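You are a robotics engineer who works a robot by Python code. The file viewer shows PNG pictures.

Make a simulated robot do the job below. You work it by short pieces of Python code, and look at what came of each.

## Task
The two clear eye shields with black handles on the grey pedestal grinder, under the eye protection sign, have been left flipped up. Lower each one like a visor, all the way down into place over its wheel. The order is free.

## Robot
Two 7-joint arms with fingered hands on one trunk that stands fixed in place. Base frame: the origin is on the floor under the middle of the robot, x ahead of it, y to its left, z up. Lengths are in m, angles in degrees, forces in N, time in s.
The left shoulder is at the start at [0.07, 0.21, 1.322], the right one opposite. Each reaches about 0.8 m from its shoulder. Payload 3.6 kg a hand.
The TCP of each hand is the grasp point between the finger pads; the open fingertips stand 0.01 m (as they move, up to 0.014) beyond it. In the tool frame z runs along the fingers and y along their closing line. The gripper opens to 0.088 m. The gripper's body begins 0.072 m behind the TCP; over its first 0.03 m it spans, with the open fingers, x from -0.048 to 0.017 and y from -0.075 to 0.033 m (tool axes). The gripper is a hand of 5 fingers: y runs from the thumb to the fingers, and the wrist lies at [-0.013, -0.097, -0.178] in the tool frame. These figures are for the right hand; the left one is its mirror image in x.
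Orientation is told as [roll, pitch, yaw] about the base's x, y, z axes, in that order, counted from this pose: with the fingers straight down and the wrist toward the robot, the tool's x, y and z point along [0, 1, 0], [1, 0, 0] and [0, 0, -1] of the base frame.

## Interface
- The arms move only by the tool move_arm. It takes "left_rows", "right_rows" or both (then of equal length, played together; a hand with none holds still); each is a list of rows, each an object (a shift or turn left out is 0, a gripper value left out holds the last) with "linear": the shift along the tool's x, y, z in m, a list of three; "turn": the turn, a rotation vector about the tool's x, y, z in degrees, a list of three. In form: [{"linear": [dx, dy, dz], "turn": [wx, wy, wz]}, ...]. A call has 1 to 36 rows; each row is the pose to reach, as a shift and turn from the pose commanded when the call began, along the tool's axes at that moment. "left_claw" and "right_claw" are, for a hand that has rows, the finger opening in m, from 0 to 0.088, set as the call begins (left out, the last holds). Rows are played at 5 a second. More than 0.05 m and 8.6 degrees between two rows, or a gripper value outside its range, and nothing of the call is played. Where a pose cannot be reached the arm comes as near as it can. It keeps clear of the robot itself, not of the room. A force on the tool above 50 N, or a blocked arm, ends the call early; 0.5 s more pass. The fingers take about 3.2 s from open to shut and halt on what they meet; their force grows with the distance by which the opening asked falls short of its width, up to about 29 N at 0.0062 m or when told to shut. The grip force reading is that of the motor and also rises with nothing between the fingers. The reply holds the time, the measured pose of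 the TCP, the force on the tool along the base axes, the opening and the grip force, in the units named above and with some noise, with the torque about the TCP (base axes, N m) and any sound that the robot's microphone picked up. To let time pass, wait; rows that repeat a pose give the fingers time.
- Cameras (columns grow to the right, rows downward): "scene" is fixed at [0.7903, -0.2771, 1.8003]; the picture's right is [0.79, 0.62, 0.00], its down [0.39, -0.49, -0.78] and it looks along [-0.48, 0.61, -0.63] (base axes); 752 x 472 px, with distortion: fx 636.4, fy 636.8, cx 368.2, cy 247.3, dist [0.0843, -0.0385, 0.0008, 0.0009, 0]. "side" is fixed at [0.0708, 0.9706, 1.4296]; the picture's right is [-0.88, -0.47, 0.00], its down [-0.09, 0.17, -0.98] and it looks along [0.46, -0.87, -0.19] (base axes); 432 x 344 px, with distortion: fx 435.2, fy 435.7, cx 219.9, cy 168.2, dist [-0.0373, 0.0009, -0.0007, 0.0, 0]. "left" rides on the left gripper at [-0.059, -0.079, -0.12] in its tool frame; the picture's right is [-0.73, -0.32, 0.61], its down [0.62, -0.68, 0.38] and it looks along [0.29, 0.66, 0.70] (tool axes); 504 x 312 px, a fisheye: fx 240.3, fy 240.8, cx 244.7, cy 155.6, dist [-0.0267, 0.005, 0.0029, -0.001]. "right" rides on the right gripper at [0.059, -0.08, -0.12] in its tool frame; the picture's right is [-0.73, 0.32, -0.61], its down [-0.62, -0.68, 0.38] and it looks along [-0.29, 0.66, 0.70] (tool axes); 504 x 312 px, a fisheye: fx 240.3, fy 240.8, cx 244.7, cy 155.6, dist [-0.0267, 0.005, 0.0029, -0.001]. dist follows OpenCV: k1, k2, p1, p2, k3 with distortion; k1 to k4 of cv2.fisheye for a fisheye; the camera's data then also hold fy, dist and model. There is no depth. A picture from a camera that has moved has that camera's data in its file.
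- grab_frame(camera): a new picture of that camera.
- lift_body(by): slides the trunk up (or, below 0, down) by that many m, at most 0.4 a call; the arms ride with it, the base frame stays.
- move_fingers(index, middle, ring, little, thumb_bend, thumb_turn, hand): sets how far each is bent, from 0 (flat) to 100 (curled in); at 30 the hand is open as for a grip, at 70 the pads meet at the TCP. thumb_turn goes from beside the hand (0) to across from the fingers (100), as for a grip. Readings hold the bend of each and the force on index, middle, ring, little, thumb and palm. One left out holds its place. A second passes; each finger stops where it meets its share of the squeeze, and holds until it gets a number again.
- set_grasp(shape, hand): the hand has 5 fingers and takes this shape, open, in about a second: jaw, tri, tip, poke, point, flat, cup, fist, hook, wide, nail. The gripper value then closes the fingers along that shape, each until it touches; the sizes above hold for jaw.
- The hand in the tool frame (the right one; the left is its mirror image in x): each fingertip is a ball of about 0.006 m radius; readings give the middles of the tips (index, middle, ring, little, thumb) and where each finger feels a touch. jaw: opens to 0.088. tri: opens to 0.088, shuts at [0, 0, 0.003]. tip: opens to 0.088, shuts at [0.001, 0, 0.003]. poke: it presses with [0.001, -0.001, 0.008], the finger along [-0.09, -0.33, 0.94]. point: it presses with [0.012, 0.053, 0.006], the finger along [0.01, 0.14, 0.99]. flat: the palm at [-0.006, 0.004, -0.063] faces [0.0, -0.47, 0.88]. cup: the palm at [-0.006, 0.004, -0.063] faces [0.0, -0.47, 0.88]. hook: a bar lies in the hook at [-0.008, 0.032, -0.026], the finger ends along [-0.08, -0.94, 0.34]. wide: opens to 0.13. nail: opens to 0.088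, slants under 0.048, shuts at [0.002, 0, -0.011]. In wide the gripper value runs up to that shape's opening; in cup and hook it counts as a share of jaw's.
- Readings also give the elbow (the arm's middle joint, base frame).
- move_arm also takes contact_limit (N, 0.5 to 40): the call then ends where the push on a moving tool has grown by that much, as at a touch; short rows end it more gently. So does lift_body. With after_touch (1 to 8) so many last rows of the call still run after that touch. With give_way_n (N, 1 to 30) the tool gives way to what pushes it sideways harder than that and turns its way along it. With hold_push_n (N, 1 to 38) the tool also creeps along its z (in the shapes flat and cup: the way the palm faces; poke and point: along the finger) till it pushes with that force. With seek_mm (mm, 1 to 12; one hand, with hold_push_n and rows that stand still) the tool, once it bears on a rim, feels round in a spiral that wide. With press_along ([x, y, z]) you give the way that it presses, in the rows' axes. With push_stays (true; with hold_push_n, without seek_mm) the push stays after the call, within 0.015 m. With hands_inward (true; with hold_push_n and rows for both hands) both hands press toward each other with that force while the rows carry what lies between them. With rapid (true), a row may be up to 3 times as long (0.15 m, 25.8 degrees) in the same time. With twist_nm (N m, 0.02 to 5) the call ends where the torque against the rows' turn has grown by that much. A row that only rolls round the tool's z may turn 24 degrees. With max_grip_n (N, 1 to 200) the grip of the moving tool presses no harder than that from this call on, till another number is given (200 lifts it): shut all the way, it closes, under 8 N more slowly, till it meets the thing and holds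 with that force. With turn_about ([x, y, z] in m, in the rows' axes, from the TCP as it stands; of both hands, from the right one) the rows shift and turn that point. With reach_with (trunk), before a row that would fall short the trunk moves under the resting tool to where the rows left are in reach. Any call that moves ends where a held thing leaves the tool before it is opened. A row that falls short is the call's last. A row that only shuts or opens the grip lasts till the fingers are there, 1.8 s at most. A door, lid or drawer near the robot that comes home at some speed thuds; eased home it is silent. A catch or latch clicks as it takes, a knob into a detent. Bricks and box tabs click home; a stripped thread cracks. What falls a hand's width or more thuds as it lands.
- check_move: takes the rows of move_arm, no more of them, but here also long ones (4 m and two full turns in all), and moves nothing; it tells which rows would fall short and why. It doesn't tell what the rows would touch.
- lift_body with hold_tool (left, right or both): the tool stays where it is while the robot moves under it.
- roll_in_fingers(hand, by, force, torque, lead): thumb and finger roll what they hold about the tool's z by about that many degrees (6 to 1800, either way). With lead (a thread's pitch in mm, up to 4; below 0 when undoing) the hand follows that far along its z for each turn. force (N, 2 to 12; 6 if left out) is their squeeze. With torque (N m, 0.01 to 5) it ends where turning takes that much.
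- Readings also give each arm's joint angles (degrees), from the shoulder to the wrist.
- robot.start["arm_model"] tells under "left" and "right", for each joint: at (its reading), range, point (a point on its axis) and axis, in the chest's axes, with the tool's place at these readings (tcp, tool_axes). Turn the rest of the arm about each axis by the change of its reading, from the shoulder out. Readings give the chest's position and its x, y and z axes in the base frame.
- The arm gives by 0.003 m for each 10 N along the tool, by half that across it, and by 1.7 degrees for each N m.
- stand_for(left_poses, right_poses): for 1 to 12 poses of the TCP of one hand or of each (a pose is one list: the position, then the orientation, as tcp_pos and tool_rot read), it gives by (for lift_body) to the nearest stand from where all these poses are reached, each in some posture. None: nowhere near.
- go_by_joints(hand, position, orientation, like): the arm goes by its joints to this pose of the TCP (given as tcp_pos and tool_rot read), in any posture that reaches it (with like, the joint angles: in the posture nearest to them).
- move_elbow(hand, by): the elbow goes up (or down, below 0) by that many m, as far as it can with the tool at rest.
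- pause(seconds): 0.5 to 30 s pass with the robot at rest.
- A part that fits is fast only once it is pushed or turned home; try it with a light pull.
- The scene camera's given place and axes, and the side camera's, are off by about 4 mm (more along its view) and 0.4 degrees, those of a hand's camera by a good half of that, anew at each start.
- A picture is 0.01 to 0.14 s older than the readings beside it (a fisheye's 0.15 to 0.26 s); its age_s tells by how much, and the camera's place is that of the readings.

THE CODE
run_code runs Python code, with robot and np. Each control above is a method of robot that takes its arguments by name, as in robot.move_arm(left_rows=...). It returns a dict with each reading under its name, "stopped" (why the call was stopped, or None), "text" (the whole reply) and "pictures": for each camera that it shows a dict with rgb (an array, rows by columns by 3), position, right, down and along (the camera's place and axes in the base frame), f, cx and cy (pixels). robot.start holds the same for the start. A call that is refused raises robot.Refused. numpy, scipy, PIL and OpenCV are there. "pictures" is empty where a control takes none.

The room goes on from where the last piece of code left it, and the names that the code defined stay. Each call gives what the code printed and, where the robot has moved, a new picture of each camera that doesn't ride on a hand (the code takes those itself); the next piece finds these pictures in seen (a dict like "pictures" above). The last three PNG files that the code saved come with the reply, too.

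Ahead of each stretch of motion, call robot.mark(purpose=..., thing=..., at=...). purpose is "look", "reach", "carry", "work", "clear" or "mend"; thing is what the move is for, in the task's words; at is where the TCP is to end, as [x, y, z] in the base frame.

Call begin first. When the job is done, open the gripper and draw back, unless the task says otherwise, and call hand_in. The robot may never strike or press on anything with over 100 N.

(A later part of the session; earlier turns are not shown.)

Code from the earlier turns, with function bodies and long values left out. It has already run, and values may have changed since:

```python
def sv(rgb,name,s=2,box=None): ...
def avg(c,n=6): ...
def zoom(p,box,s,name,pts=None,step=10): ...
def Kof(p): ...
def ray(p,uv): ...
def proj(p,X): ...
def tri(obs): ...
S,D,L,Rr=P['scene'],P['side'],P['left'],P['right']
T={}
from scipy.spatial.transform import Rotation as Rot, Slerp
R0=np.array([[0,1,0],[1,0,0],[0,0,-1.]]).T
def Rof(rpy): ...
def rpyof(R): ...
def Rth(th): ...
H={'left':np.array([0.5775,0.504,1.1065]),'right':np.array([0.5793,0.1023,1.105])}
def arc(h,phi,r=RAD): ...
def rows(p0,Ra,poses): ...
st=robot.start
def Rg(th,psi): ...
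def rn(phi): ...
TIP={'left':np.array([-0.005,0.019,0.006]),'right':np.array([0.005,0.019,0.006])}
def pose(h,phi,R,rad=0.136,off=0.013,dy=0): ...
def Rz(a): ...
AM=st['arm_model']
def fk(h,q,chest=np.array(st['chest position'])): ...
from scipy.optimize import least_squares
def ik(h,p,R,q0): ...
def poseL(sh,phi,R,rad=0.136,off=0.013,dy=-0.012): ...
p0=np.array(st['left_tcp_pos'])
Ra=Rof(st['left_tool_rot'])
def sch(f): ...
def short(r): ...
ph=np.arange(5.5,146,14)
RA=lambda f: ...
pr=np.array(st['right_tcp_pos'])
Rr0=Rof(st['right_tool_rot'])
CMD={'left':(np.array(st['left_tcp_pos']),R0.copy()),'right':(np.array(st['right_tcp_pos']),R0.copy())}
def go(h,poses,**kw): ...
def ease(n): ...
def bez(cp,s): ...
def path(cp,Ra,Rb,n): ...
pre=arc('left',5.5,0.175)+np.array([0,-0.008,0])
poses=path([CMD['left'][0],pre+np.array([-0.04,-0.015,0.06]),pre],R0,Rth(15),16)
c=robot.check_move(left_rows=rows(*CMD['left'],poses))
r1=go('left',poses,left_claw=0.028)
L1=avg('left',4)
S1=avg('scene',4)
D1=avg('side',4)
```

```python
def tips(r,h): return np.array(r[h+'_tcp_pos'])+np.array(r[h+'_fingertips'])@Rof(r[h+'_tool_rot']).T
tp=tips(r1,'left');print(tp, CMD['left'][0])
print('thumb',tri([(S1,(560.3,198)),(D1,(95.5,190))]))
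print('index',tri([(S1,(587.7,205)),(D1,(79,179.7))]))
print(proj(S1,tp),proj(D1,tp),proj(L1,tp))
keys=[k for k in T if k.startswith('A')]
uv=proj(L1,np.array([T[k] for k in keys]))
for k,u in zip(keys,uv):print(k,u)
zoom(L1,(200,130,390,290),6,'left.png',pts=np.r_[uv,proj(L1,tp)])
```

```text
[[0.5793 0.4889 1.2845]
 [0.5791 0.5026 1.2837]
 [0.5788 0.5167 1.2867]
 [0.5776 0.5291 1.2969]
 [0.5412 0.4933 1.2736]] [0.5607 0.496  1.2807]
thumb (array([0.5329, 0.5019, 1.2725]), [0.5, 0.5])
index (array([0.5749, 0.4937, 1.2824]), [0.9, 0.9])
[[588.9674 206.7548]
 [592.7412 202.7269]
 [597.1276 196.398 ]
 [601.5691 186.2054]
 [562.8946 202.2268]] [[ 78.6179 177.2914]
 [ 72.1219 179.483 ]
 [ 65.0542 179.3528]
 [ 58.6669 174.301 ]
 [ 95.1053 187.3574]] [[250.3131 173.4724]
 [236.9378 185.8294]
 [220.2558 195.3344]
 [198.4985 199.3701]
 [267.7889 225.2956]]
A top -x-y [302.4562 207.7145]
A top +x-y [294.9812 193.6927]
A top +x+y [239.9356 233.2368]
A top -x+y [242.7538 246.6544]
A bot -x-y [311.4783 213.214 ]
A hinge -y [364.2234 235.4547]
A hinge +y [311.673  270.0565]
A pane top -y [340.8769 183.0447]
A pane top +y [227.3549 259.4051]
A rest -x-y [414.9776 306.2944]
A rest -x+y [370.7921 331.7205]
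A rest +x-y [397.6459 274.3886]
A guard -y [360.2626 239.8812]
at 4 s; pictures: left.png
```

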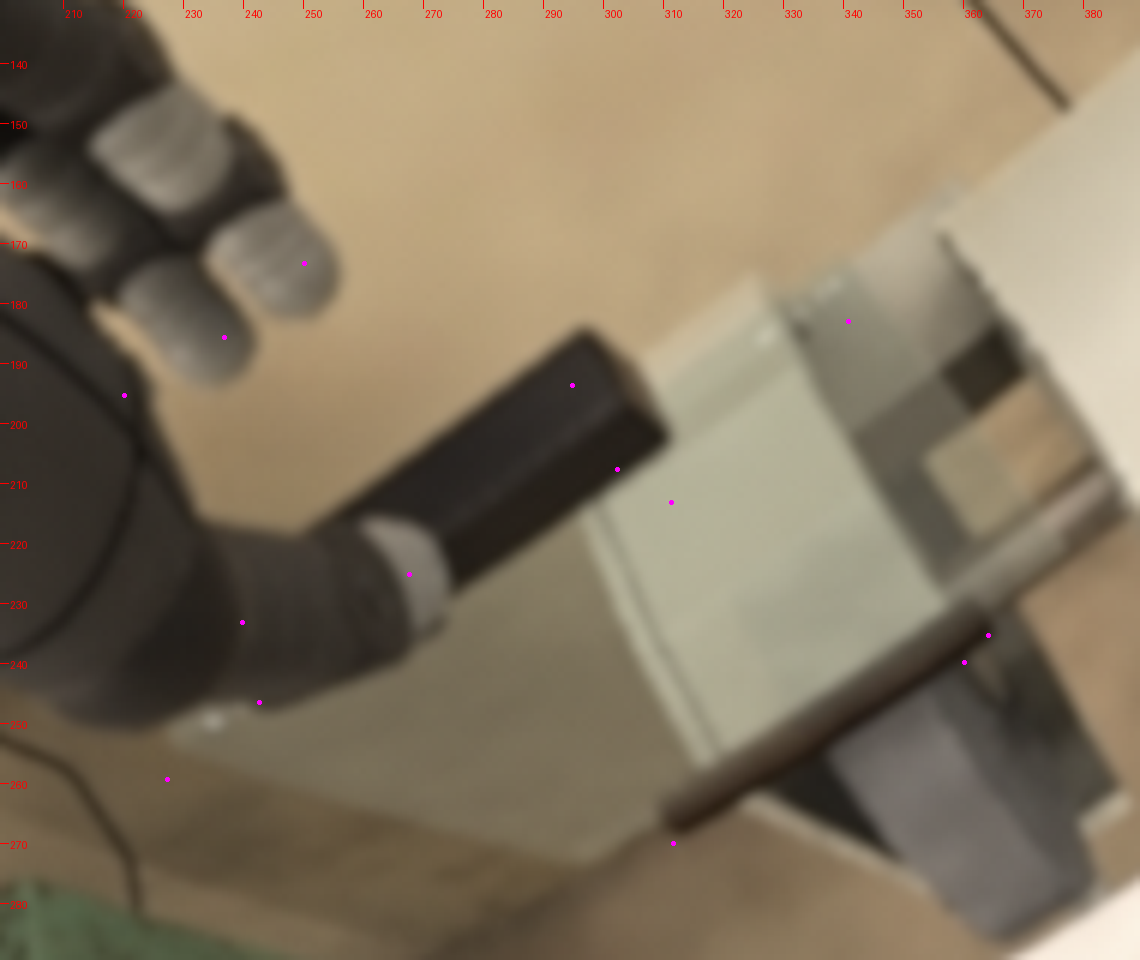

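```python
# model: hinge centre A, spacing, yaw, angles, handle radius; small pose errors of each camera
def adj(p,x):
    q=dict(p);B=np.stack([p['right'],p['down'],p['along']],1)
    q['position']=p['position']+B@x[:3];B2=B@Rot.from_rotvec(x[3:]).as_matrix()
    q['right'],q['down'],q['along']=B2.T;return q
def mp(m,sh,kind,a,b,phi=None):
    c=m[:3];Y=Rz(m[4]);f=(m[5] if sh=='A' else m[6]) if phi is None else phi;r,n=rn(f);y=np.array([0,1.,0])
    o=-y*m[3] if sh=='B' else 0*y
    if kind=='top':v=(m[7]+m[8])*r+a*m[8]*n+b*m[9]*y
    if kind=='bot':v=(m[7]-m[8])*r+a*m[8]*n+b*m[9]*y
    if kind=='hinge':v=b*m[10]*y
    if kind=='pane':v=(m[7]-m[8])*r+b*m[11]*y
    return c+Y@(o+v)
OB=[]
def add(cam,p,lst):
    for k,uv in lst: OB.append((cam,p,k,np.array(uv,float)))
add(0,S,[(('A','top',-1,-1),(565,225)),(('A','top',1,-1),(574.5,227.5)),(('A','top',1,1),(591,210)),(('A','top',-1,1),(582.5,207)),(('A','bot',-1,-1),(564,233)),(('A','bot',1,-1),(573,236)),(('A','hinge',0,-1),(555,308.3)),(('A','hinge',0,1),(577,281)),(('A','pane',0,-1),(558.7,246)),(('A','pane',0,1),(594,207.5)),
 (('B','top',-1,-1),(399,408.5)),(('B','top',1,-1),(409.7,414.5)),(('B','top',1,1),(441,379.2)),(('B','top',-1,1),(430.7,373.6)),(('B','bot',-1,-1),(399.7,417)),(('B','hinge',0,1),(440.5,454)),(('B','pane',0,-1),(387.5,441)),(('B','pane',0,1),(451,368))])
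add(1,D,[(('A','top',-1,-1),(97,199)),(('A','top',1,-1),(90.5,197)),(('A','top',1,1),(62.5,206)),(('A','top',-1,1),(69,207.7)),(('A','bot',-1,-1),(97,207)),(('A','bot',-1,1),(69,216.3)),(('A','hinge',0,-1),(96.7,278)),(('A','hinge',0,1),(61.7,296.7)),(('A','pane',0,-1),(106.5,202.5)),(('A','pane',0,1),(49,221.5)),
 (('B','top',-1,-1),(217,161.2)),(('B','top',1,-1),(212,160.5)),(('B','top',1,1),(199.6,164)),(('B','top',-1,1),(204.5,164.9)),(('B','hinge',0,1),(196,225.2)),(('B','hinge',0,-1),(212,216.7)),(('B','pane',0,-1),(220.3,165)),(('B','pane',0,1),(194.5,172.5))])
add(2,L,[(('B','hinge',0,-1),(366.5,54.7)),(('B','pane',0,-1),(358,8)),(('B','pane',0,1),(316,41))])
add(2,L1,[(('A','top',1,-1),(297,183.5)),(('A','top',-1,-1),(303,196.5)),(('A','bot',-1,-1),(311.5,202)),(('A','hinge',0,-1),(362.5,232)),(('A','hinge',0,1),(311.5,266)),(('A','pane',0,1),(227,251))])
add(3,Rr,[(('A','hinge',0,-1),(70,35.5)),(('A','hinge',0,1),(53,20.5)),(('B','top',-1,-1),(220,110)),(('B','top',1,-1),(224,105)),(('B','top',1,1),(198.7,82.5)),(('B','top',-1,1),(194,87)),(('B','bot',-1,-1),(217,113.3)),(('B','hinge',0,1),(164.7,119.3)),(('B','hinge',0,-1),(191.7,142.5)),(('B','pane',0,-1),(231,122)),(('B','pane',0,1),(180,78.5))])
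KN=[(0,S1,tp[0],(587.7,205),1.5),(1,D1,tp[0],(79,179.7),1.5),(1,D1,tp[1],(71.5,181.7),1.5),(1,D1,tp[2],(64.3,181),1.5),(0,S1,tp[4],(561,199),2),(1,D1,tp[4],(95.5,190),2),(2,L1,tp[0],(248.5,174),2.5),(2,L1,tp[1],(235,186),2.5)]
def res(x):
    m=x[:12];C=x[12:].reshape(4,6);o=[]
    for cam,p,k,uv in OB:o+=list((proj(adj(p,C[cam]),mp(m,*k))[0]-uv)/0.7)
    for cam,p,X,uv,s in KN:o+=list((proj(adj(p,C[cam]),X)[0]-uv)/s)
    sg=np.array([.004,.004,.006,.007,.007,.007])
    for i in range(4):o+=list(C[i]/(sg*(1 if i<2 else .5)))
    return np.array(o)
x0=np.r_[0.5775,0.504,1.1065,0.4,0,5.5,5.5,0.137,0.007,0.029,0.04,0.06,np.zeros(24)]
s=least_squares(res,x0,x_scale='jac');M=s.x[:12];CC=s.x[12:].reshape(4,6)
print(M,CC,np.sqrt(np.mean(s.fun**2)),np.sqrt(np.diag(np.linalg.inv(s.jac.T@s.jac)))[:12],sep='\n')
print(mp(M,'A','hinge',0,0),mp(M,'B','hinge',0,0))
```

```text
[ 0.5806  0.4993  1.1081  0.3991 -0.0297  4.7067  4.7448  0.1371  0.0067
  0.029   0.0387  0.0595]
[[ 0.001   0.0013  0.0076 -0.0017  0.0036  0.0003]
 [-0.0004 -0.0011  0.0034  0.0045 -0.0017 -0.0032]
 [ 0.0009  0.0002 -0.0021  0.0002  0.0009 -0.0031]
 [ 0.0021  0.0008 -0.0002 -0.0017  0.0023  0.0015]]
0.4801908314891358
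[0.0012 0.0009 0.0014 0.0013 0.1695 0.2628 0.3095 0.0008 0.0001 0.0003
 0.0004 0.0004]
[0.5806 0.4993 1.1081] [0.5804 0.1002 1.1081]
at 4 s; pictures: none, as the robot has not moved
```

```python
H['left']=mp(M,'A','hinge',0,0);H['right']=mp(M,'B','hinge',0,0);PH0=4.7
TIP['left']=np.array([-0.0043,0.0197,0.003]);TIP['right']=np.array([0.0043,0.0197,0.003])
CMD['left']=(np.array(r1['left_tcp_pos']),CMD['left'][1])
RA=lambda f:Rth(15+42*np.sin(np.clip((f-PH0)/110,0,1)*np.pi/2))
PA=lambda f,rad=0.136,off=0.013:poseL('left',f,RA(f),rad,off,dy=-0.011)
poses=[PA(PH0,0.168,0.0175),PA(PH0,0.156,0.0185),PA(PH0,0.145,0.0185),PA(PH0,0.138,0.017)]+[PA(f) for f in np.linspace(PH0,22,8)]
print([p[0] for p in poses[:5]])
c=robot.check_move(left_rows=rows(*CMD['left'],poses+[PA(f) for f in np.arange(28,150,8)]));print(c['text'])
assert 'every row' in c['text']
robot.mark(purpose='work',thing='left eye shield, by its black handle',at=poses[-1][0].tolist())
r2=go('left',poses,contact_limit=12)
def look(h,sh,boxS,boxD):
    global Sx,Dx,Hx
    Hx=avg(h,3); Sx=avg('scene',3); Dx=avg('side',3)
    sv(Hx['rgb'],'hand.png',2)
    zoom(Sx,boxS,7,'a.png'); zoom(Dx,boxD,7,'c.png')
def polar(sh,X):
    d=np.atleast_2d(X)-H[sh];return np.c_[np.degrees(np.arctan2(-d[:,0],d[:,2])),np.hypot(d[:,0],d[:,2]),d[:,1]]
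print(CMD['left'][0],polar('left',tips(r2,'left')))
look('left','left',(480,180,610,320),(35,170,175,315))
```

```text
[array([0.5645, 0.4926, 1.2747]), array([0.5664, 0.4926, 1.2629]), array([0.5673, 0.4926, 1.2519]), array([0.5664, 0.4926, 1.2448]), array([0.5626, 0.4926, 1.2425])]
every row is in reach
left fingertips at the last pose, as now bent (base frame): [[0.497, 0.489, 1.0], [0.497, 0.503, 1.0], [0.494, 0.517, 1.002], [0.487, 0.53, 1.009], [0.475, 0.494, 0.966]]
clock: 8.1
left_tcp_pos: [0.5213, 0.4944, 1.2331]
left_tool_rot: [-0.3, -25.1, 0.1]
left_contact_force: [0.8, -0.4, -0.5]
left_ft_torque: [0.05, 0.0, -0.01]
left_finger_gap: 0.0271
left_gripper_force: 0.1
left_shape: jaw
left_bend: [57.0, 58.0, 57.0, 57.0, 58.0, 100.0]
left_finger forces: [0.5, 0.7, 0.1, 0.0, 0.1, 0.0]
left_fingertips: [[-0.0048, 0.0199, 0.0045], [0.0094, 0.0195, 0.0032], [0.0235, 0.02, 0.0002], [0.0359, 0.0215, -0.01], [0.0005, -0.021, 0.0039]]
left_touch: [[-0.005, 0.0141, 0.0024], [0.0092, 0.0147, 0.0031], -, -, -]
left_joint angles: [18.2, 108.6, -28.1, 104.7, 86.8, -15.8, 20.4]
left_elbow: [0.069, 0.506, 1.4128]
left joints allow a turn about the tool's z of: [0.0, 0.0]
trunk travel left (down, up): [-0.858, 0.082]
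chest position: [0.0024, 0.002, 1.3229]
chest axes: [[1.0, -0.0001, -0.0018], [0.0001, 1.0, -0.0016], [0.0018, 0.0016, 1.0]]
stopped: None
[0.5226 0.4926 1.2333] [[16.9197  0.1353 -0.0097]
 [17.1692  0.1364  0.0045]
 [17.1413  0.1394  0.0186]
 [17.1177  0.1497  0.031 ]
 [34.2506  0.1362 -0.0045]]
at 8 s; pictures: scene, side, hand.png, a.png, c.png
```

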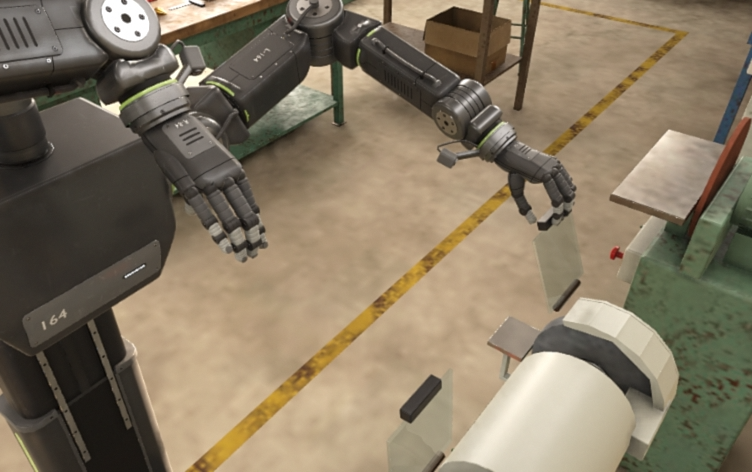

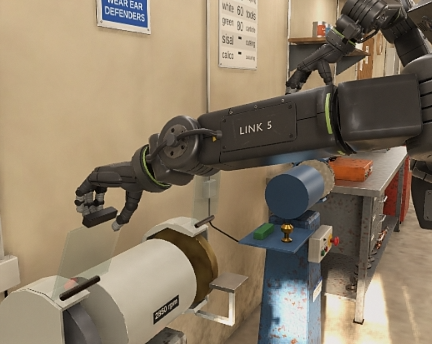

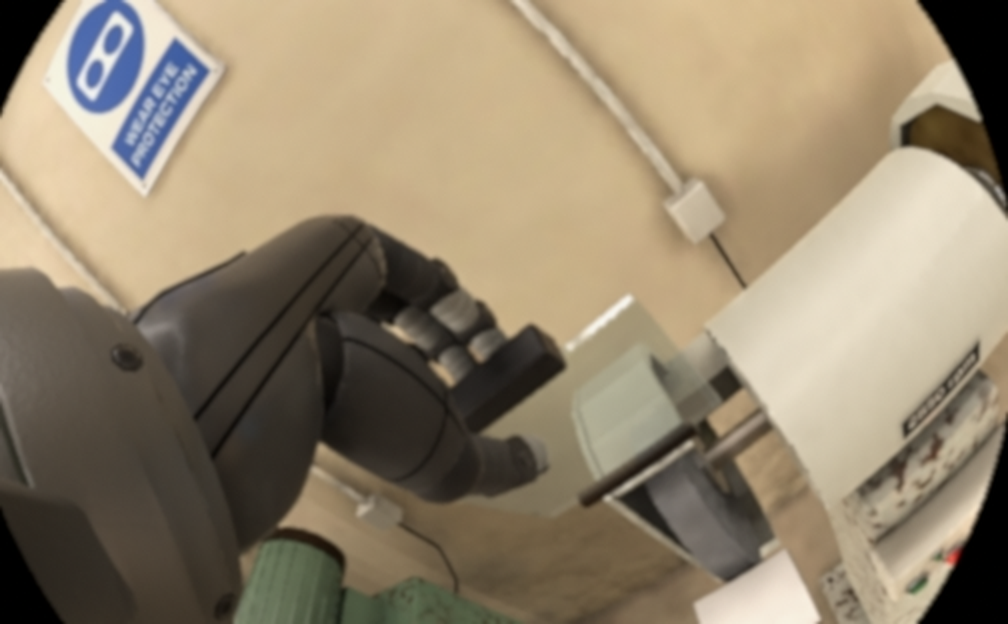

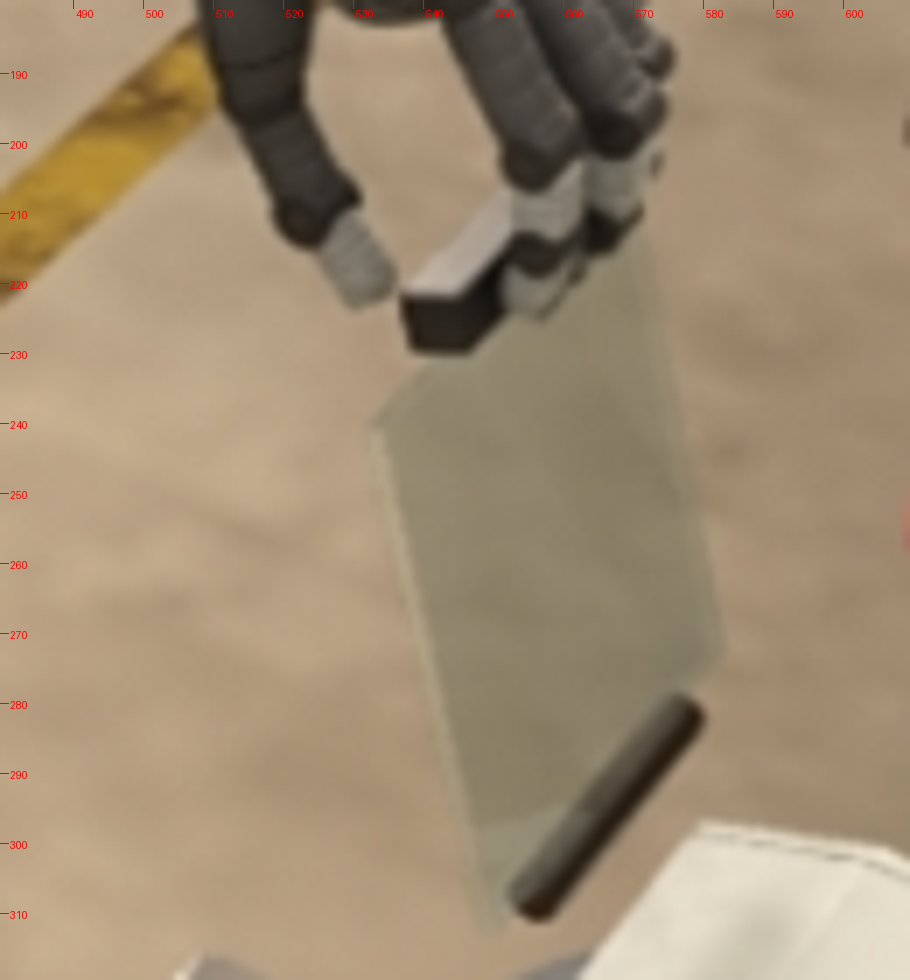

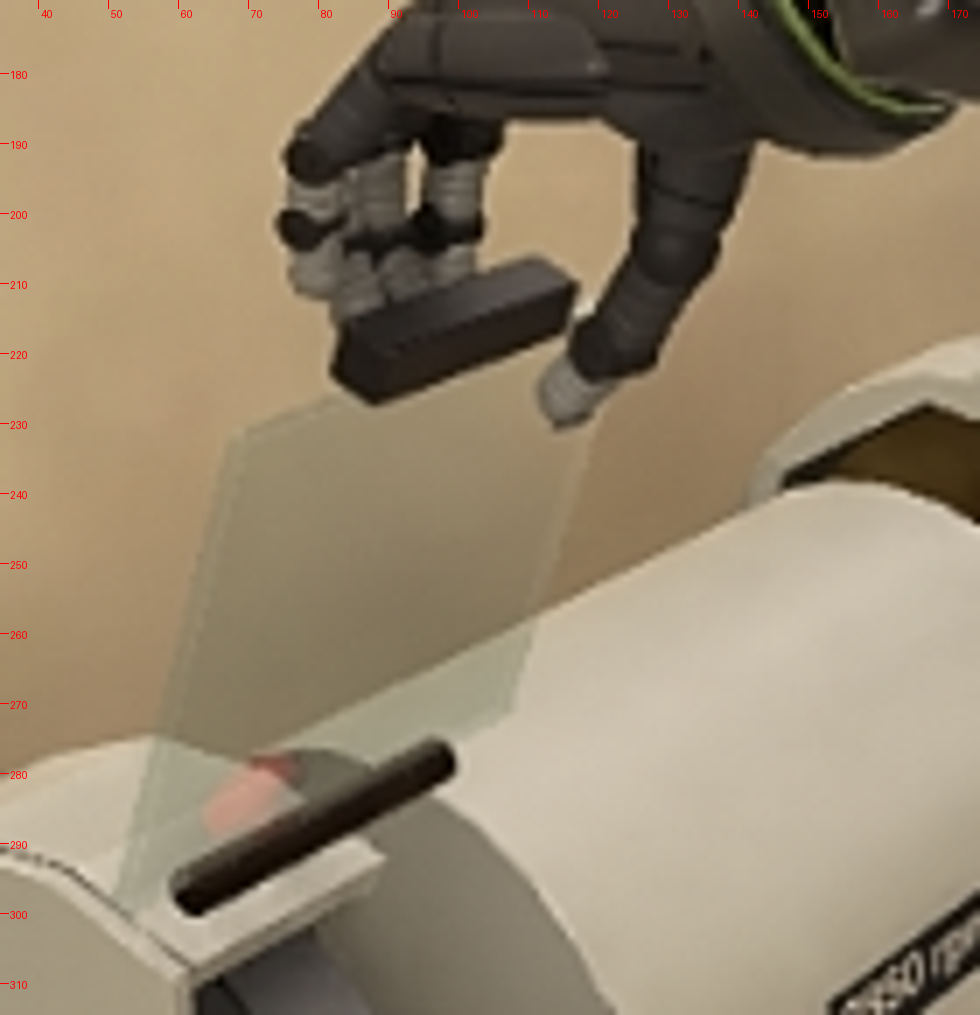

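```python
th22=15+42*np.sin((22-PH0)/110*np.pi/2)
RA=lambda f:Rth(th22+(50-th22)*np.sin(np.clip((f-22)/75,0,1)*np.pi/2))
fs=[24,28,33,39,45,51,57,63,69,75,80,84,87]
fs2=list(np.arange(89,143,2.0))
c=robot.check_move(left_rows=rows(*CMD['left'],[PA(f) for f in fs+fs2[::2]]));print(c['text'])
assert 'every row' in c['text']
robot.mark(purpose='work',thing='left eye shield, by its black handle',at=PA(87)[0].tolist())
r3=go('left',[PA(f) for f in fs])
print(polar('left',tips(r3,'left')))
ff=sum(r3['left_finger forces'][:3])
if not r3['stopped'] and 0.3<ff<3 and r3['left_finger forces'][4]<0.3:
    robot.mark(purpose='work',thing='left eye shield, down to its stop over the wheel',at=PA(125)[0].tolist())
    r4=go('left',[PA(f) for f in fs2],contact_limit=3)
    print(polar('left',tips(r4,'left')))
look('left','left',(450,230,600,370),(35,220,195,344))
```

```text
every row is in reach
left fingertips at the last pose, as now bent (base frame): [[0.485, 0.489, 1.01], [0.484, 0.503, 1.011], [0.482, 0.517, 1.013], [0.475, 0.53, 1.021], [0.458, 0.494, 0.979]]
clock: 11.5
left_tcp_pos: [0.4286, 0.4949, 1.1148]
left_tool_rot: [0.1, -49.4, 0.1]
left_contact_force: [0.4, 0.1, 0.7]
left_ft_torque: [0.01, 0.01, -0.05]
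left_finger_gap: 0.0264
left_gripper_force: 0.0
left_shape: jaw
left_bend: [57.0, 57.0, 57.0, 57.0, 58.0, 100.0]
left_finger forces: [0.4, 0.4, 0.0, 0.0, 0.0, 0.1]
left_fingertips: [[-0.0048, 0.0199, 0.0045], [0.0088, 0.0202, 0.0038], [0.023, 0.0198, 0.0012], [0.0359, 0.0215, -0.01], [0.0005, -0.021, 0.0039]]
left_touch: [[-0.0054, 0.0157, 0.0064], -, -, -, -]
left_joint angles: [127.0, 128.5, -138.0, 114.5, 8.8, 3.5, 53.5]
left_elbow: [-0.0574, 0.4609, 1.1996]
left joints allow a turn about the tool's z of: [260.0, -60.0]
trunk travel left (down, up): [-0.858, 0.082]
chest position: [0.001, 0.0017, 1.3222]
chest axes: [[1.0, 0.0, -0.0009], [0.0, 1.0, -0.0015], [0.0009, 0.0015, 1.0]]
stopped: None
[[82.0648  0.1369 -0.0092]
 [81.798   0.1374  0.0044]
 [81.3616  0.1399  0.0186]
 [78.5167  0.1487  0.0315]
 [94.1323  0.1631 -0.004 ]]
clock: 15.0
left_tcp_pos: [0.4288, 0.4955, 1.1062]
left_tool_rot: [0.0, -50.0, 0.4]
left_contact_force: [-0.3, -0.2, 1.5]
left_ft_torque: [0.03, -0.02, 0.04]
left_finger_gap: 0.028
left_gripper_force: 0.1
left_shape: jaw
left_bend: [57.0, 57.0, 57.0, 57.0, 58.0, 100.0]
left_finger forces: [0.6, 1.0, 0.0, 0.0, 0.0, 0.0]
left_fingertips: [[-0.0054, 0.0194, 0.0031], [0.0092, 0.0196, 0.0031], [0.023, 0.0198, 0.0012], [0.0359, 0.0215, -0.01], [0.0005, -0.021, 0.0039]]
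left_touch: [[-0.0049, 0.016, 0.007], [0.0119, 0.0179, 0.0088], -, -, -]
left_joint angles: [63.3, 106.9, -105.8, 113.4, 94.6, 38.9, -11.6]
left_elbow: [0.0129, 0.5108, 1.3442]
left joints allow a turn about the tool's z of: [260.0, -60.0]
trunk travel left (down, up): [-0.858, 0.082]
chest position: [0.0015, 0.002, 1.3217]
chest axes: [[1.0, 0.0, -0.0013], [0.0, 1.0, -0.0017], [0.0013, 0.0017, 1.0]]
heard: thud
stopped in row 4 (left hand): the force on the tool changed by as much as was asked; the commanded pose now lies on the row's line, as far along as the tool got
stopped: stopped in row 4 (left hand): the force on the tool changed by as much as was asked; the commanded pose now lies on the row's line, as far along as the tool got
[[85.4082  0.1374 -0.0091]
 [85.3436  0.1373  0.0055]
 [84.8261  0.1389  0.0193]
 [81.799   0.1474  0.0321]
 [97.1868  0.1636 -0.0034]]
at 15 s; pictures: scene, side, hand.png, a.png, c.png
```

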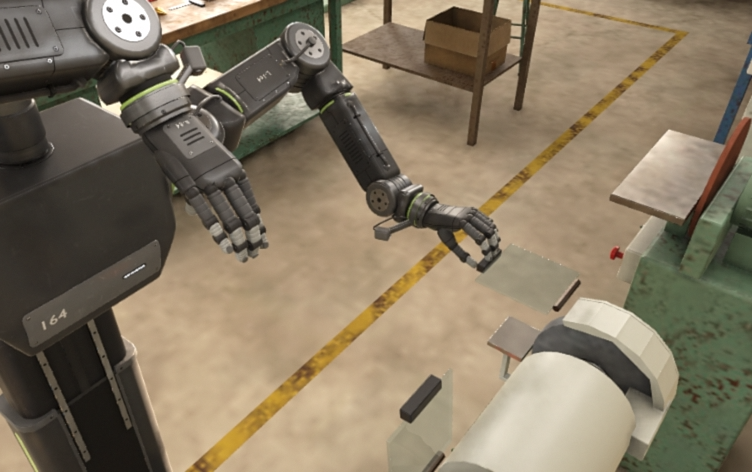

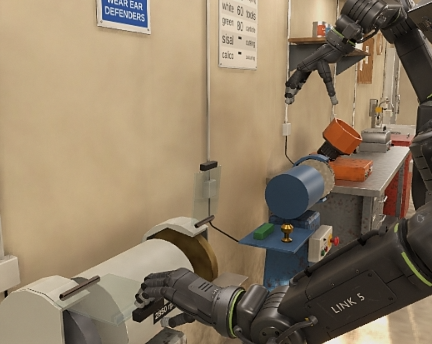

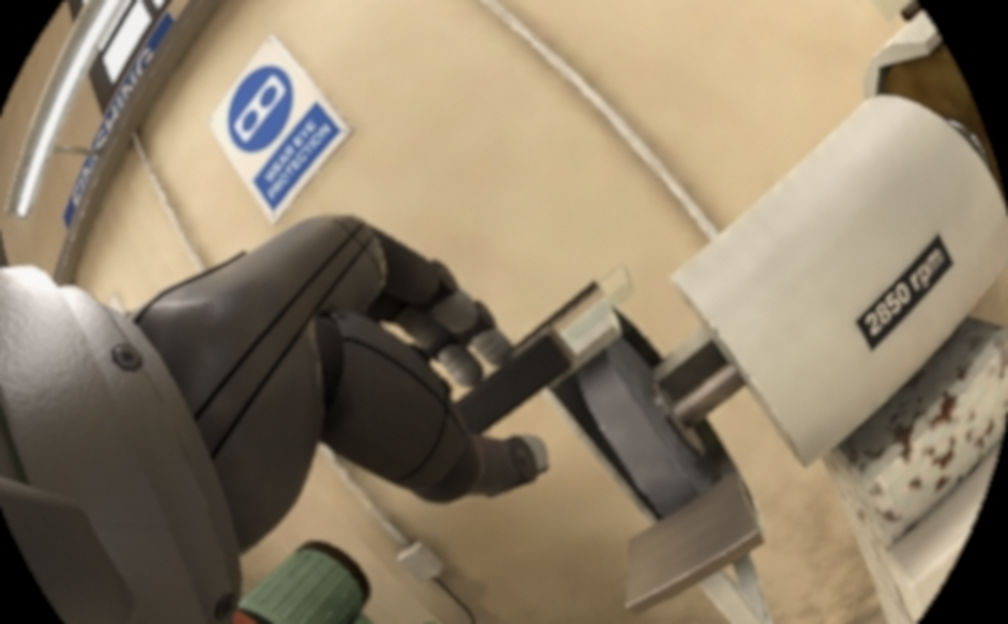

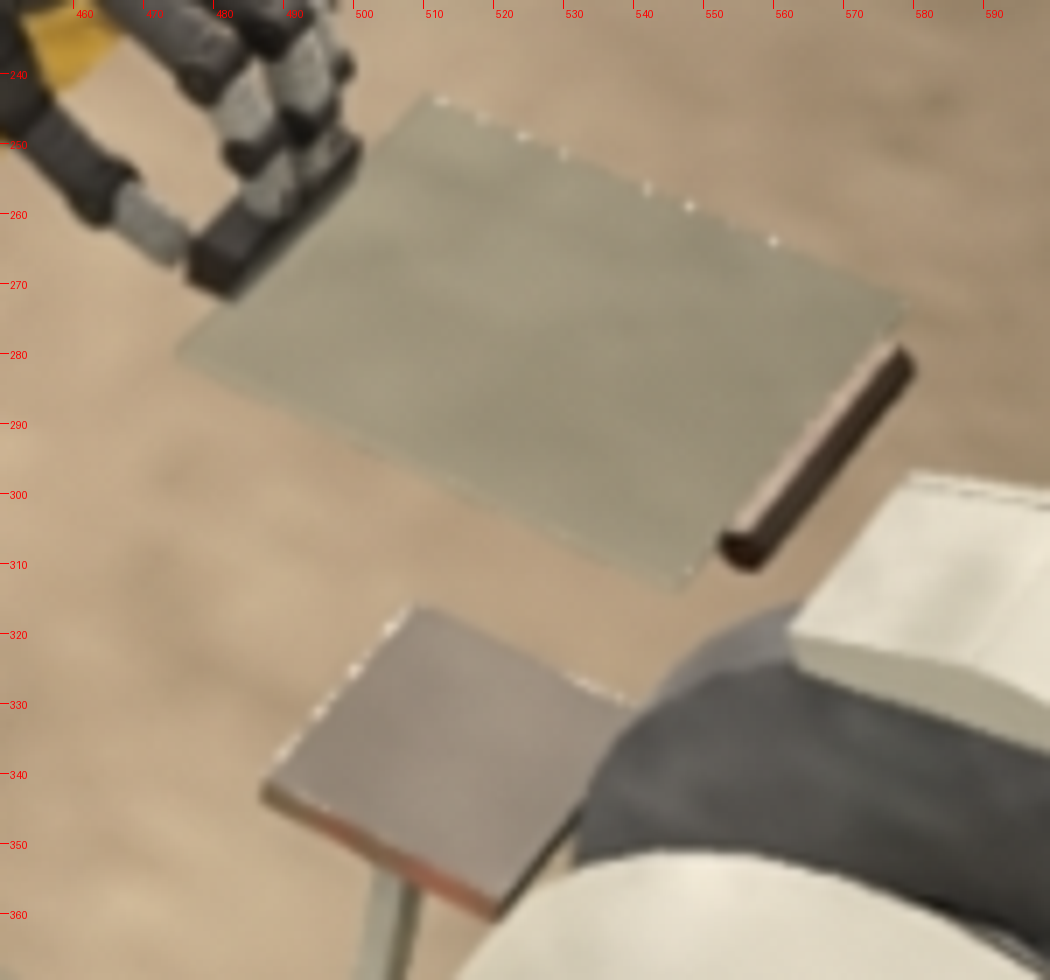

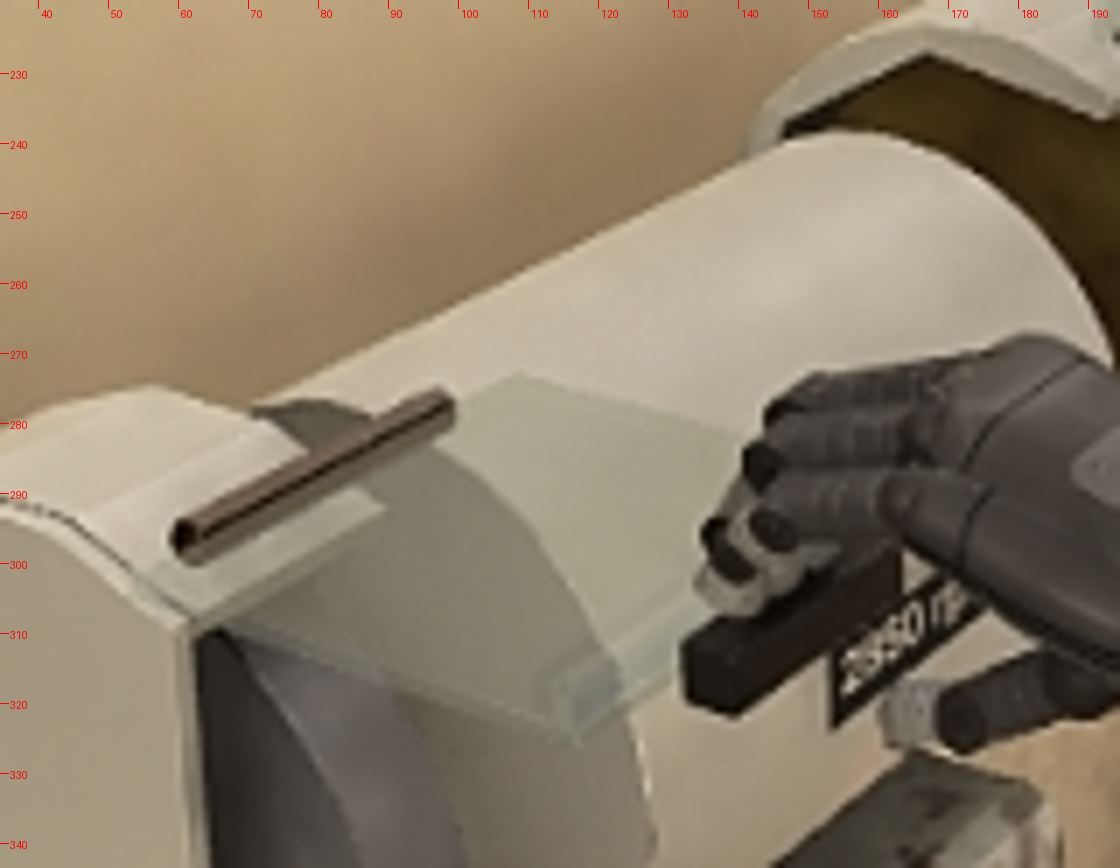

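```python
Sa,Da=adj(S,CC[0]),adj(D,CC[1])
def ang(sh,obs):
    f=lambda x:np.concatenate([proj(p,mp(M,sh,*k,phi=x[0]))[0]-np.array(uv) for p,k,uv in obs])
    s=least_squares(f,[90.]);return s.x[0],s.fun.round(1)
print(ang('A',[(Sa,('pane',0,-1),(474.5,279.5)),(Sa,('pane',0,1),(510.5,243.5)),(Da,('pane',0,1),(116.5,325.5)),(Da,('top',-1,1),(139.3,322)),(Sa,('bot',-1,-1),(483,272.5))]))
Sb=Sx
robot.mark(purpose='work',thing='left eye shield, pressed home on its stop',at=PA(92)[0].tolist())
r5=go('left',[PA(f) for f in np.arange(91.5,97,0.6)],contact_limit=4)
print(polar('left',tips(r5,'left')))
look('left','left',(450,230,600,370),(35,220,195,344))
```

```text
(np.float64(89.88773102000722), array([-0.6,  0.1, -1. , -0. ,  0.8, -0.4,  0.1, -0.2,  0. ,  0.5]))
clock: 16.3
left_tcp_pos: [0.4285, 0.4926, 1.1074]
left_tool_rot: [0.0, -50.0, -0.1]
left_contact_force: [0.9, 1.4, 4.9]
left_ft_torque: [0.04, -0.05, 0.0]
left_finger_gap: 0.0279
left_gripper_force: 0.0
left_shape: jaw
left_bend: [58.0, 56.0, 57.0, 57.0, 58.0, 100.0]
left_finger forces: [1.5, 3.1, 0.0, 0.0, 0.0, 0.1]
left_fingertips: [[-0.0054, 0.0194, 0.0031], [0.0093, 0.0206, 0.0033], [0.023, 0.0198, 0.0012], [0.0359, 0.0215, -0.01], [0.0005, -0.021, 0.0039]]
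left_touch: [[-0.0051, 0.0168, 0.006], [0.0096, 0.0187, 0.0102], -, -, -]
left_joint angles: [63.1, 106.9, -105.9, 113.5, 94.0, 39.2, -11.3]
left_elbow: [0.0129, 0.5108, 1.3442]
left joints allow a turn about the tool's z of: [260.0, -60.0]
trunk travel left (down, up): [-0.858, 0.082]
chest position: [0.0012, 0.002, 1.3217]
chest axes: [[1.0, -0.0001, -0.001], [0.0001, 1.0, -0.0017], [0.001, 0.0017, 1.0]]
stopped in row 4 (left hand): the force on the tool changed by as much as was asked; the commanded pose now lies on the row's line, as far along as the tool got
stopped: stopped in row 4 (left hand): the force on the tool changed by as much as was asked; the commanded pose now lies on the row's line, as far along as the tool got
[[84.9224  0.1378 -0.0122]
 [84.5577  0.1369  0.0025]
 [84.3375  0.1391  0.0162]
 [81.3371  0.1476  0.0292]
 [96.7572  0.1637 -0.0062]]
at 16 s; pictures: scene, side, hand.png, a.png, c.png
```

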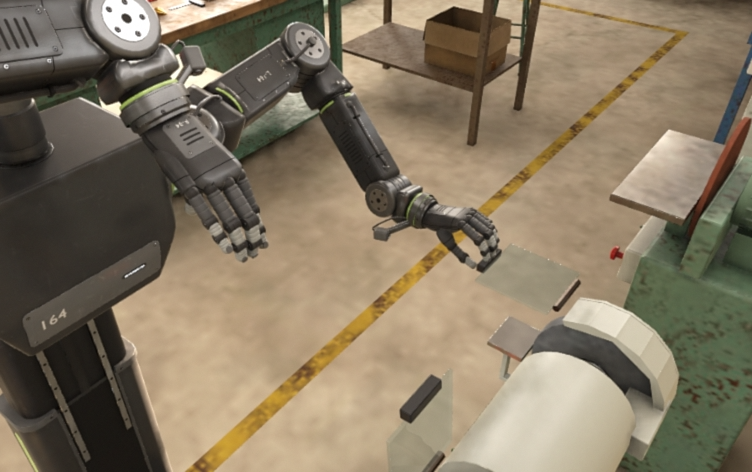

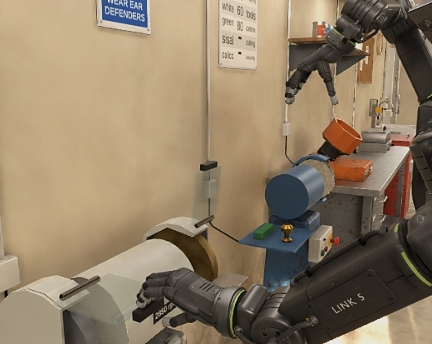

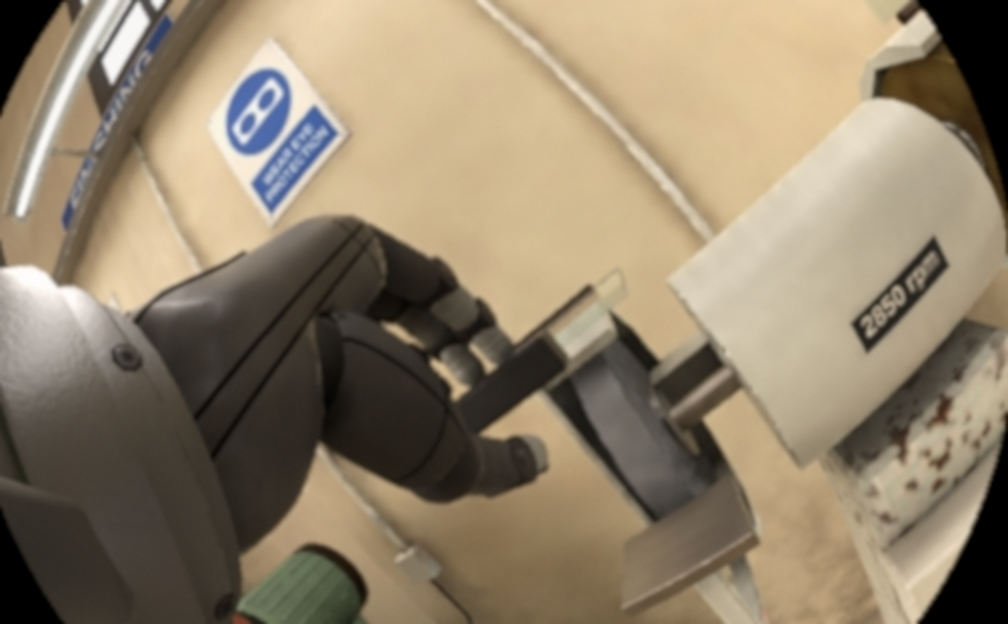

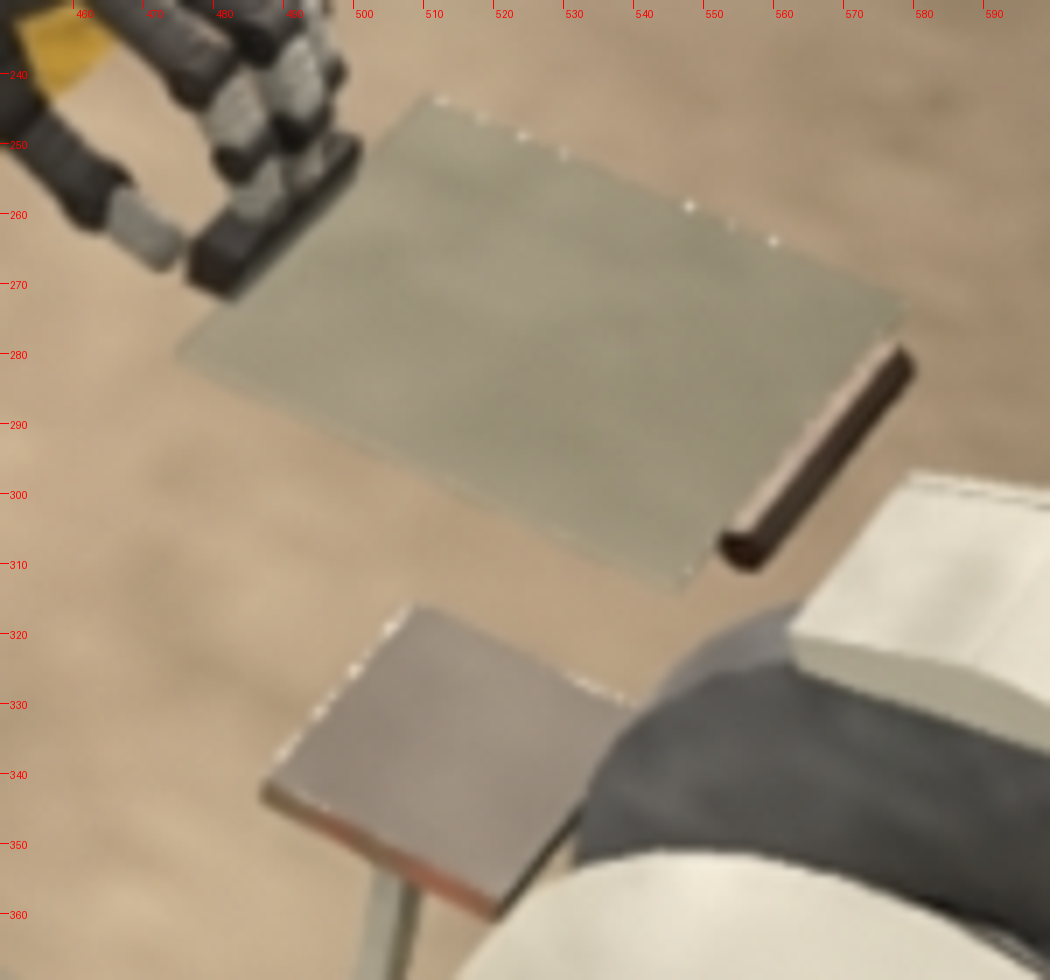

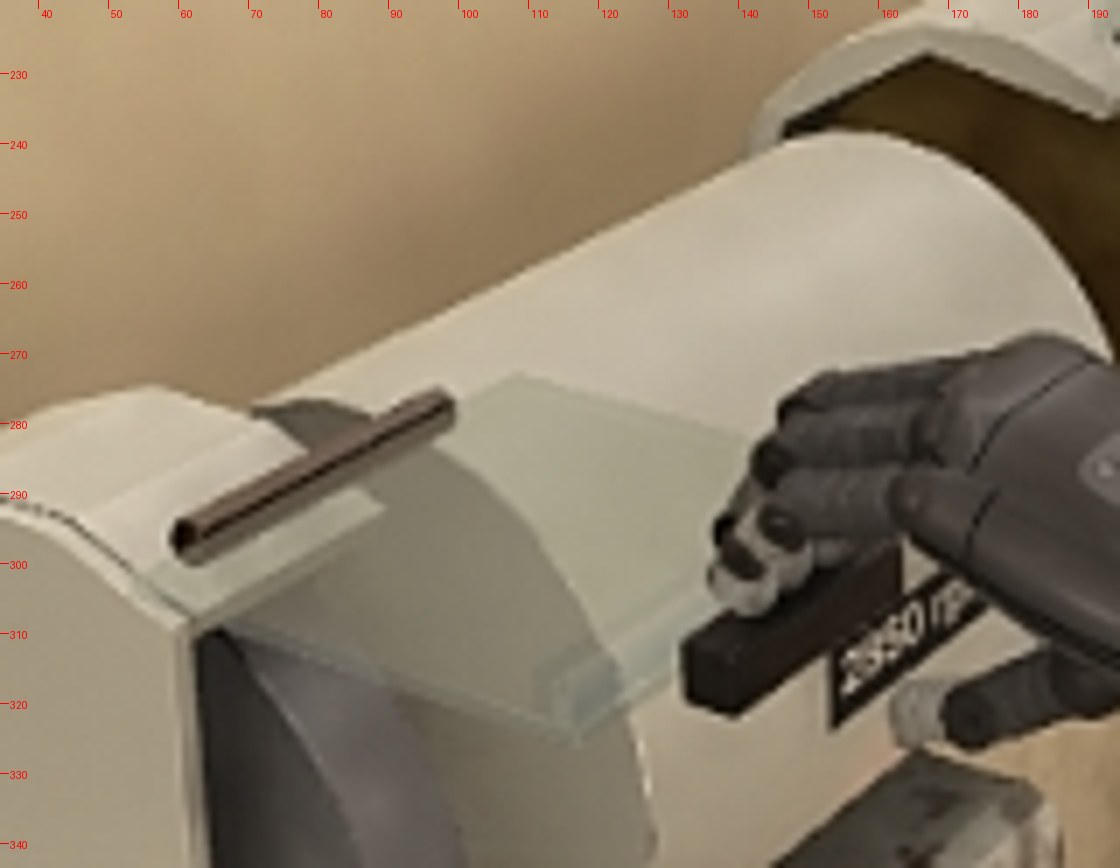

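```python
pL,RL=CMD['left']
endL=pL+np.array([-0.06,0.0,0.10])
posesL=path([pL,pL+np.array([-0.015,0,0.05]),endL],RL,Rth(45),8)
c=robot.check_move(left_rows=rows(*CMD['left'],posesL));print(c['text']);assert 'every row' in c['text']
RB=lambda f:Rth(8+7*np.sin(np.clip((f-PH0)/85,0,1)*np.pi/2))
PB=lambda f,rad=0.136,off=0.013:pose('right',f,RB(f),rad,off,dy=0.009)
pre,Rp=PB(PH0,0.175,0.0185)
posesR=path([CMD['right'][0],pre+np.array([-0.04,-0.005,0.06]),pre],R0,Rp,13)
allR=posesR+[PB(f) for f in np.arange(PH0,96,9)]
c=robot.check_move(right_rows=rows(*CMD['right'],allR));print(c['text']);assert 'every row' in c['text']
robot.mark(purpose='clear',thing='left eye shield',at=endL.tolist())
r6=go('left',posesL,left_claw=0.088)
assert not r6['stopped']
robot.mark(purpose='reach',thing='black handle of the right eye shield',at=PB(PH0,0.138,0.017)[0].tolist())
r7=go('right',posesR,right_claw=0.028)
tp=tips(r7,'right');print(pre,tp,polar('right',tp))
R1=avg('right',4);S2=avg('scene',4);D2=avg('side',4)
def corners(sh,phi=None): return np.array([mp(M,sh,k,a,b,phi) for k in('top','bot') for a in(-1,1) for b in(-1,1)]+[mp(M,sh,k,0,b,phi) for k in('hinge','pane') for b in(-1,1)])
X=np.r_[corners('B'),tp]
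zoom(R1,(110,130,300,290),6,'hand.png',pts=proj(adj(R1,CC[3]),X))
zoom(S2,(360,300,490,440),7,'a.png',pts=proj(Sa,X))
zoom(S2,(450,230,600,370),5,'c.png',pts=proj(Sa,corners('A',90)))
```

```text
every row is in reach
left fingertips at the last pose, as now bent (base frame): [[0.385, 0.486, 1.217], [0.387, 0.5, 1.217], [0.384, 0.514, 1.219], [0.378, 0.528, 1.228], [0.356, 0.492, 1.188]]
every row is in reach
right fingertips at the last pose, as now bent (base frame): [[0.47, 0.109, 1.119], [0.471, 0.095, 1.118], [0.471, 0.081, 1.121], [0.465, 0.068, 1.136], [0.374, 0.104, 1.094]]
clock: 18.5
left_tcp_pos: [0.3693, 0.4936, 1.2057]
left_tool_rot: [0.1, -44.8, -0.4]
left_contact_force: [-0.1, 0.7, -0.7]
left_ft_torque: [-0.01, 0.02, 0.02]
left_finger_gap: 0.0823
left_gripper_force: 0.0
left_shape: jaw
left_bend: [30.0, 30.0, 30.0, 30.0, 34.0, 97.0]
left_finger forces: [0.0, 0.1, 0.0, 0.1, 0.0, 0.1]
left_fingertips: [[-0.0048, 0.0488, 0.0034], [0.0088, 0.0507, 0.003], [0.0232, 0.0496, -0.0004], [0.0364, 0.0481, -0.0165], [-0.0008, -0.0502, 0.0013]]
left_joint angles: [59.7, 129.1, -89.4, 127.3, 85.0, 21.8, 5.4]
left_elbow: [-0.0758, 0.466, 1.4096]
left joints allow a turn about the tool's z of: [280.0, 0.0]
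trunk travel left (down, up): [-0.858, 0.082]
chest position: [0.001, 0.0019, 1.3217]
chest axes: [[1.0, 0.0, -0.0009], [0.0, 1.0, -0.0017], [0.0009, 0.0017, 1.0]]
stopped: None
clock: 22.3
right_tcp_pos: [0.562, 0.1051, 1.2833]
right_tool_rot: [-0.1, -7.7, 0.1]
right_contact_force: [0.5, 0.2, -1.0]
right_ft_torque: [-0.01, 0.02, 0.0]
right_finger_gap: 0.0288
right_gripper_force: 0.0
right_shape: jaw
right_bend: [57.0, 57.0, 57.0, 57.0, 56.0, 100.0]
right_finger forces: [0.0, 0.0, 0.1, 0.0, 0.0, 0.0]
right_fingertips: [[0.0048, 0.0203, 0.0035], [-0.0096, 0.0202, 0.0032], [-0.0226, 0.0215, 0.0006], [-0.0366, 0.022, -0.0106], [0.0, -0.0213, 0.0016]]
right_joint angles: [125.0, -1.3, -110.9, 80.8, -97.0, 68.2, -94.7]
right_elbow: [0.3249, -0.1747, 1.4908]
right joints allow a turn about the tool's z of: [30.0, -60.0]
trunk travel left (down, up): [-0.858, 0.082]
chest position: [0.0024, 0.0045, 1.3231]
chest axes: [[1.0, 0.0, -0.0016], [0.0, 1.0, -0.0019], [0.0016, 0.0019, 1.0]]
stopped: None
[0.5646 0.1049 1.2842] [[0.5826 0.1099 1.2825]
 [0.5825 0.0955 1.2829]
 [0.5834 0.0825 1.2856]
 [0.5824 0.0686 1.2968]
 [0.5411 0.1051 1.2789]] [[-0.7189  0.1745  0.0097]
 [-0.6791  0.1748 -0.0047]
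 [-0.9781  0.1776 -0.0177]
 [-0.6215  0.1888 -0.0317]
 [12.9533  0.1752  0.0048]]
at 22 s; pictures: scene, side, hand.png, a.png, c.png
```

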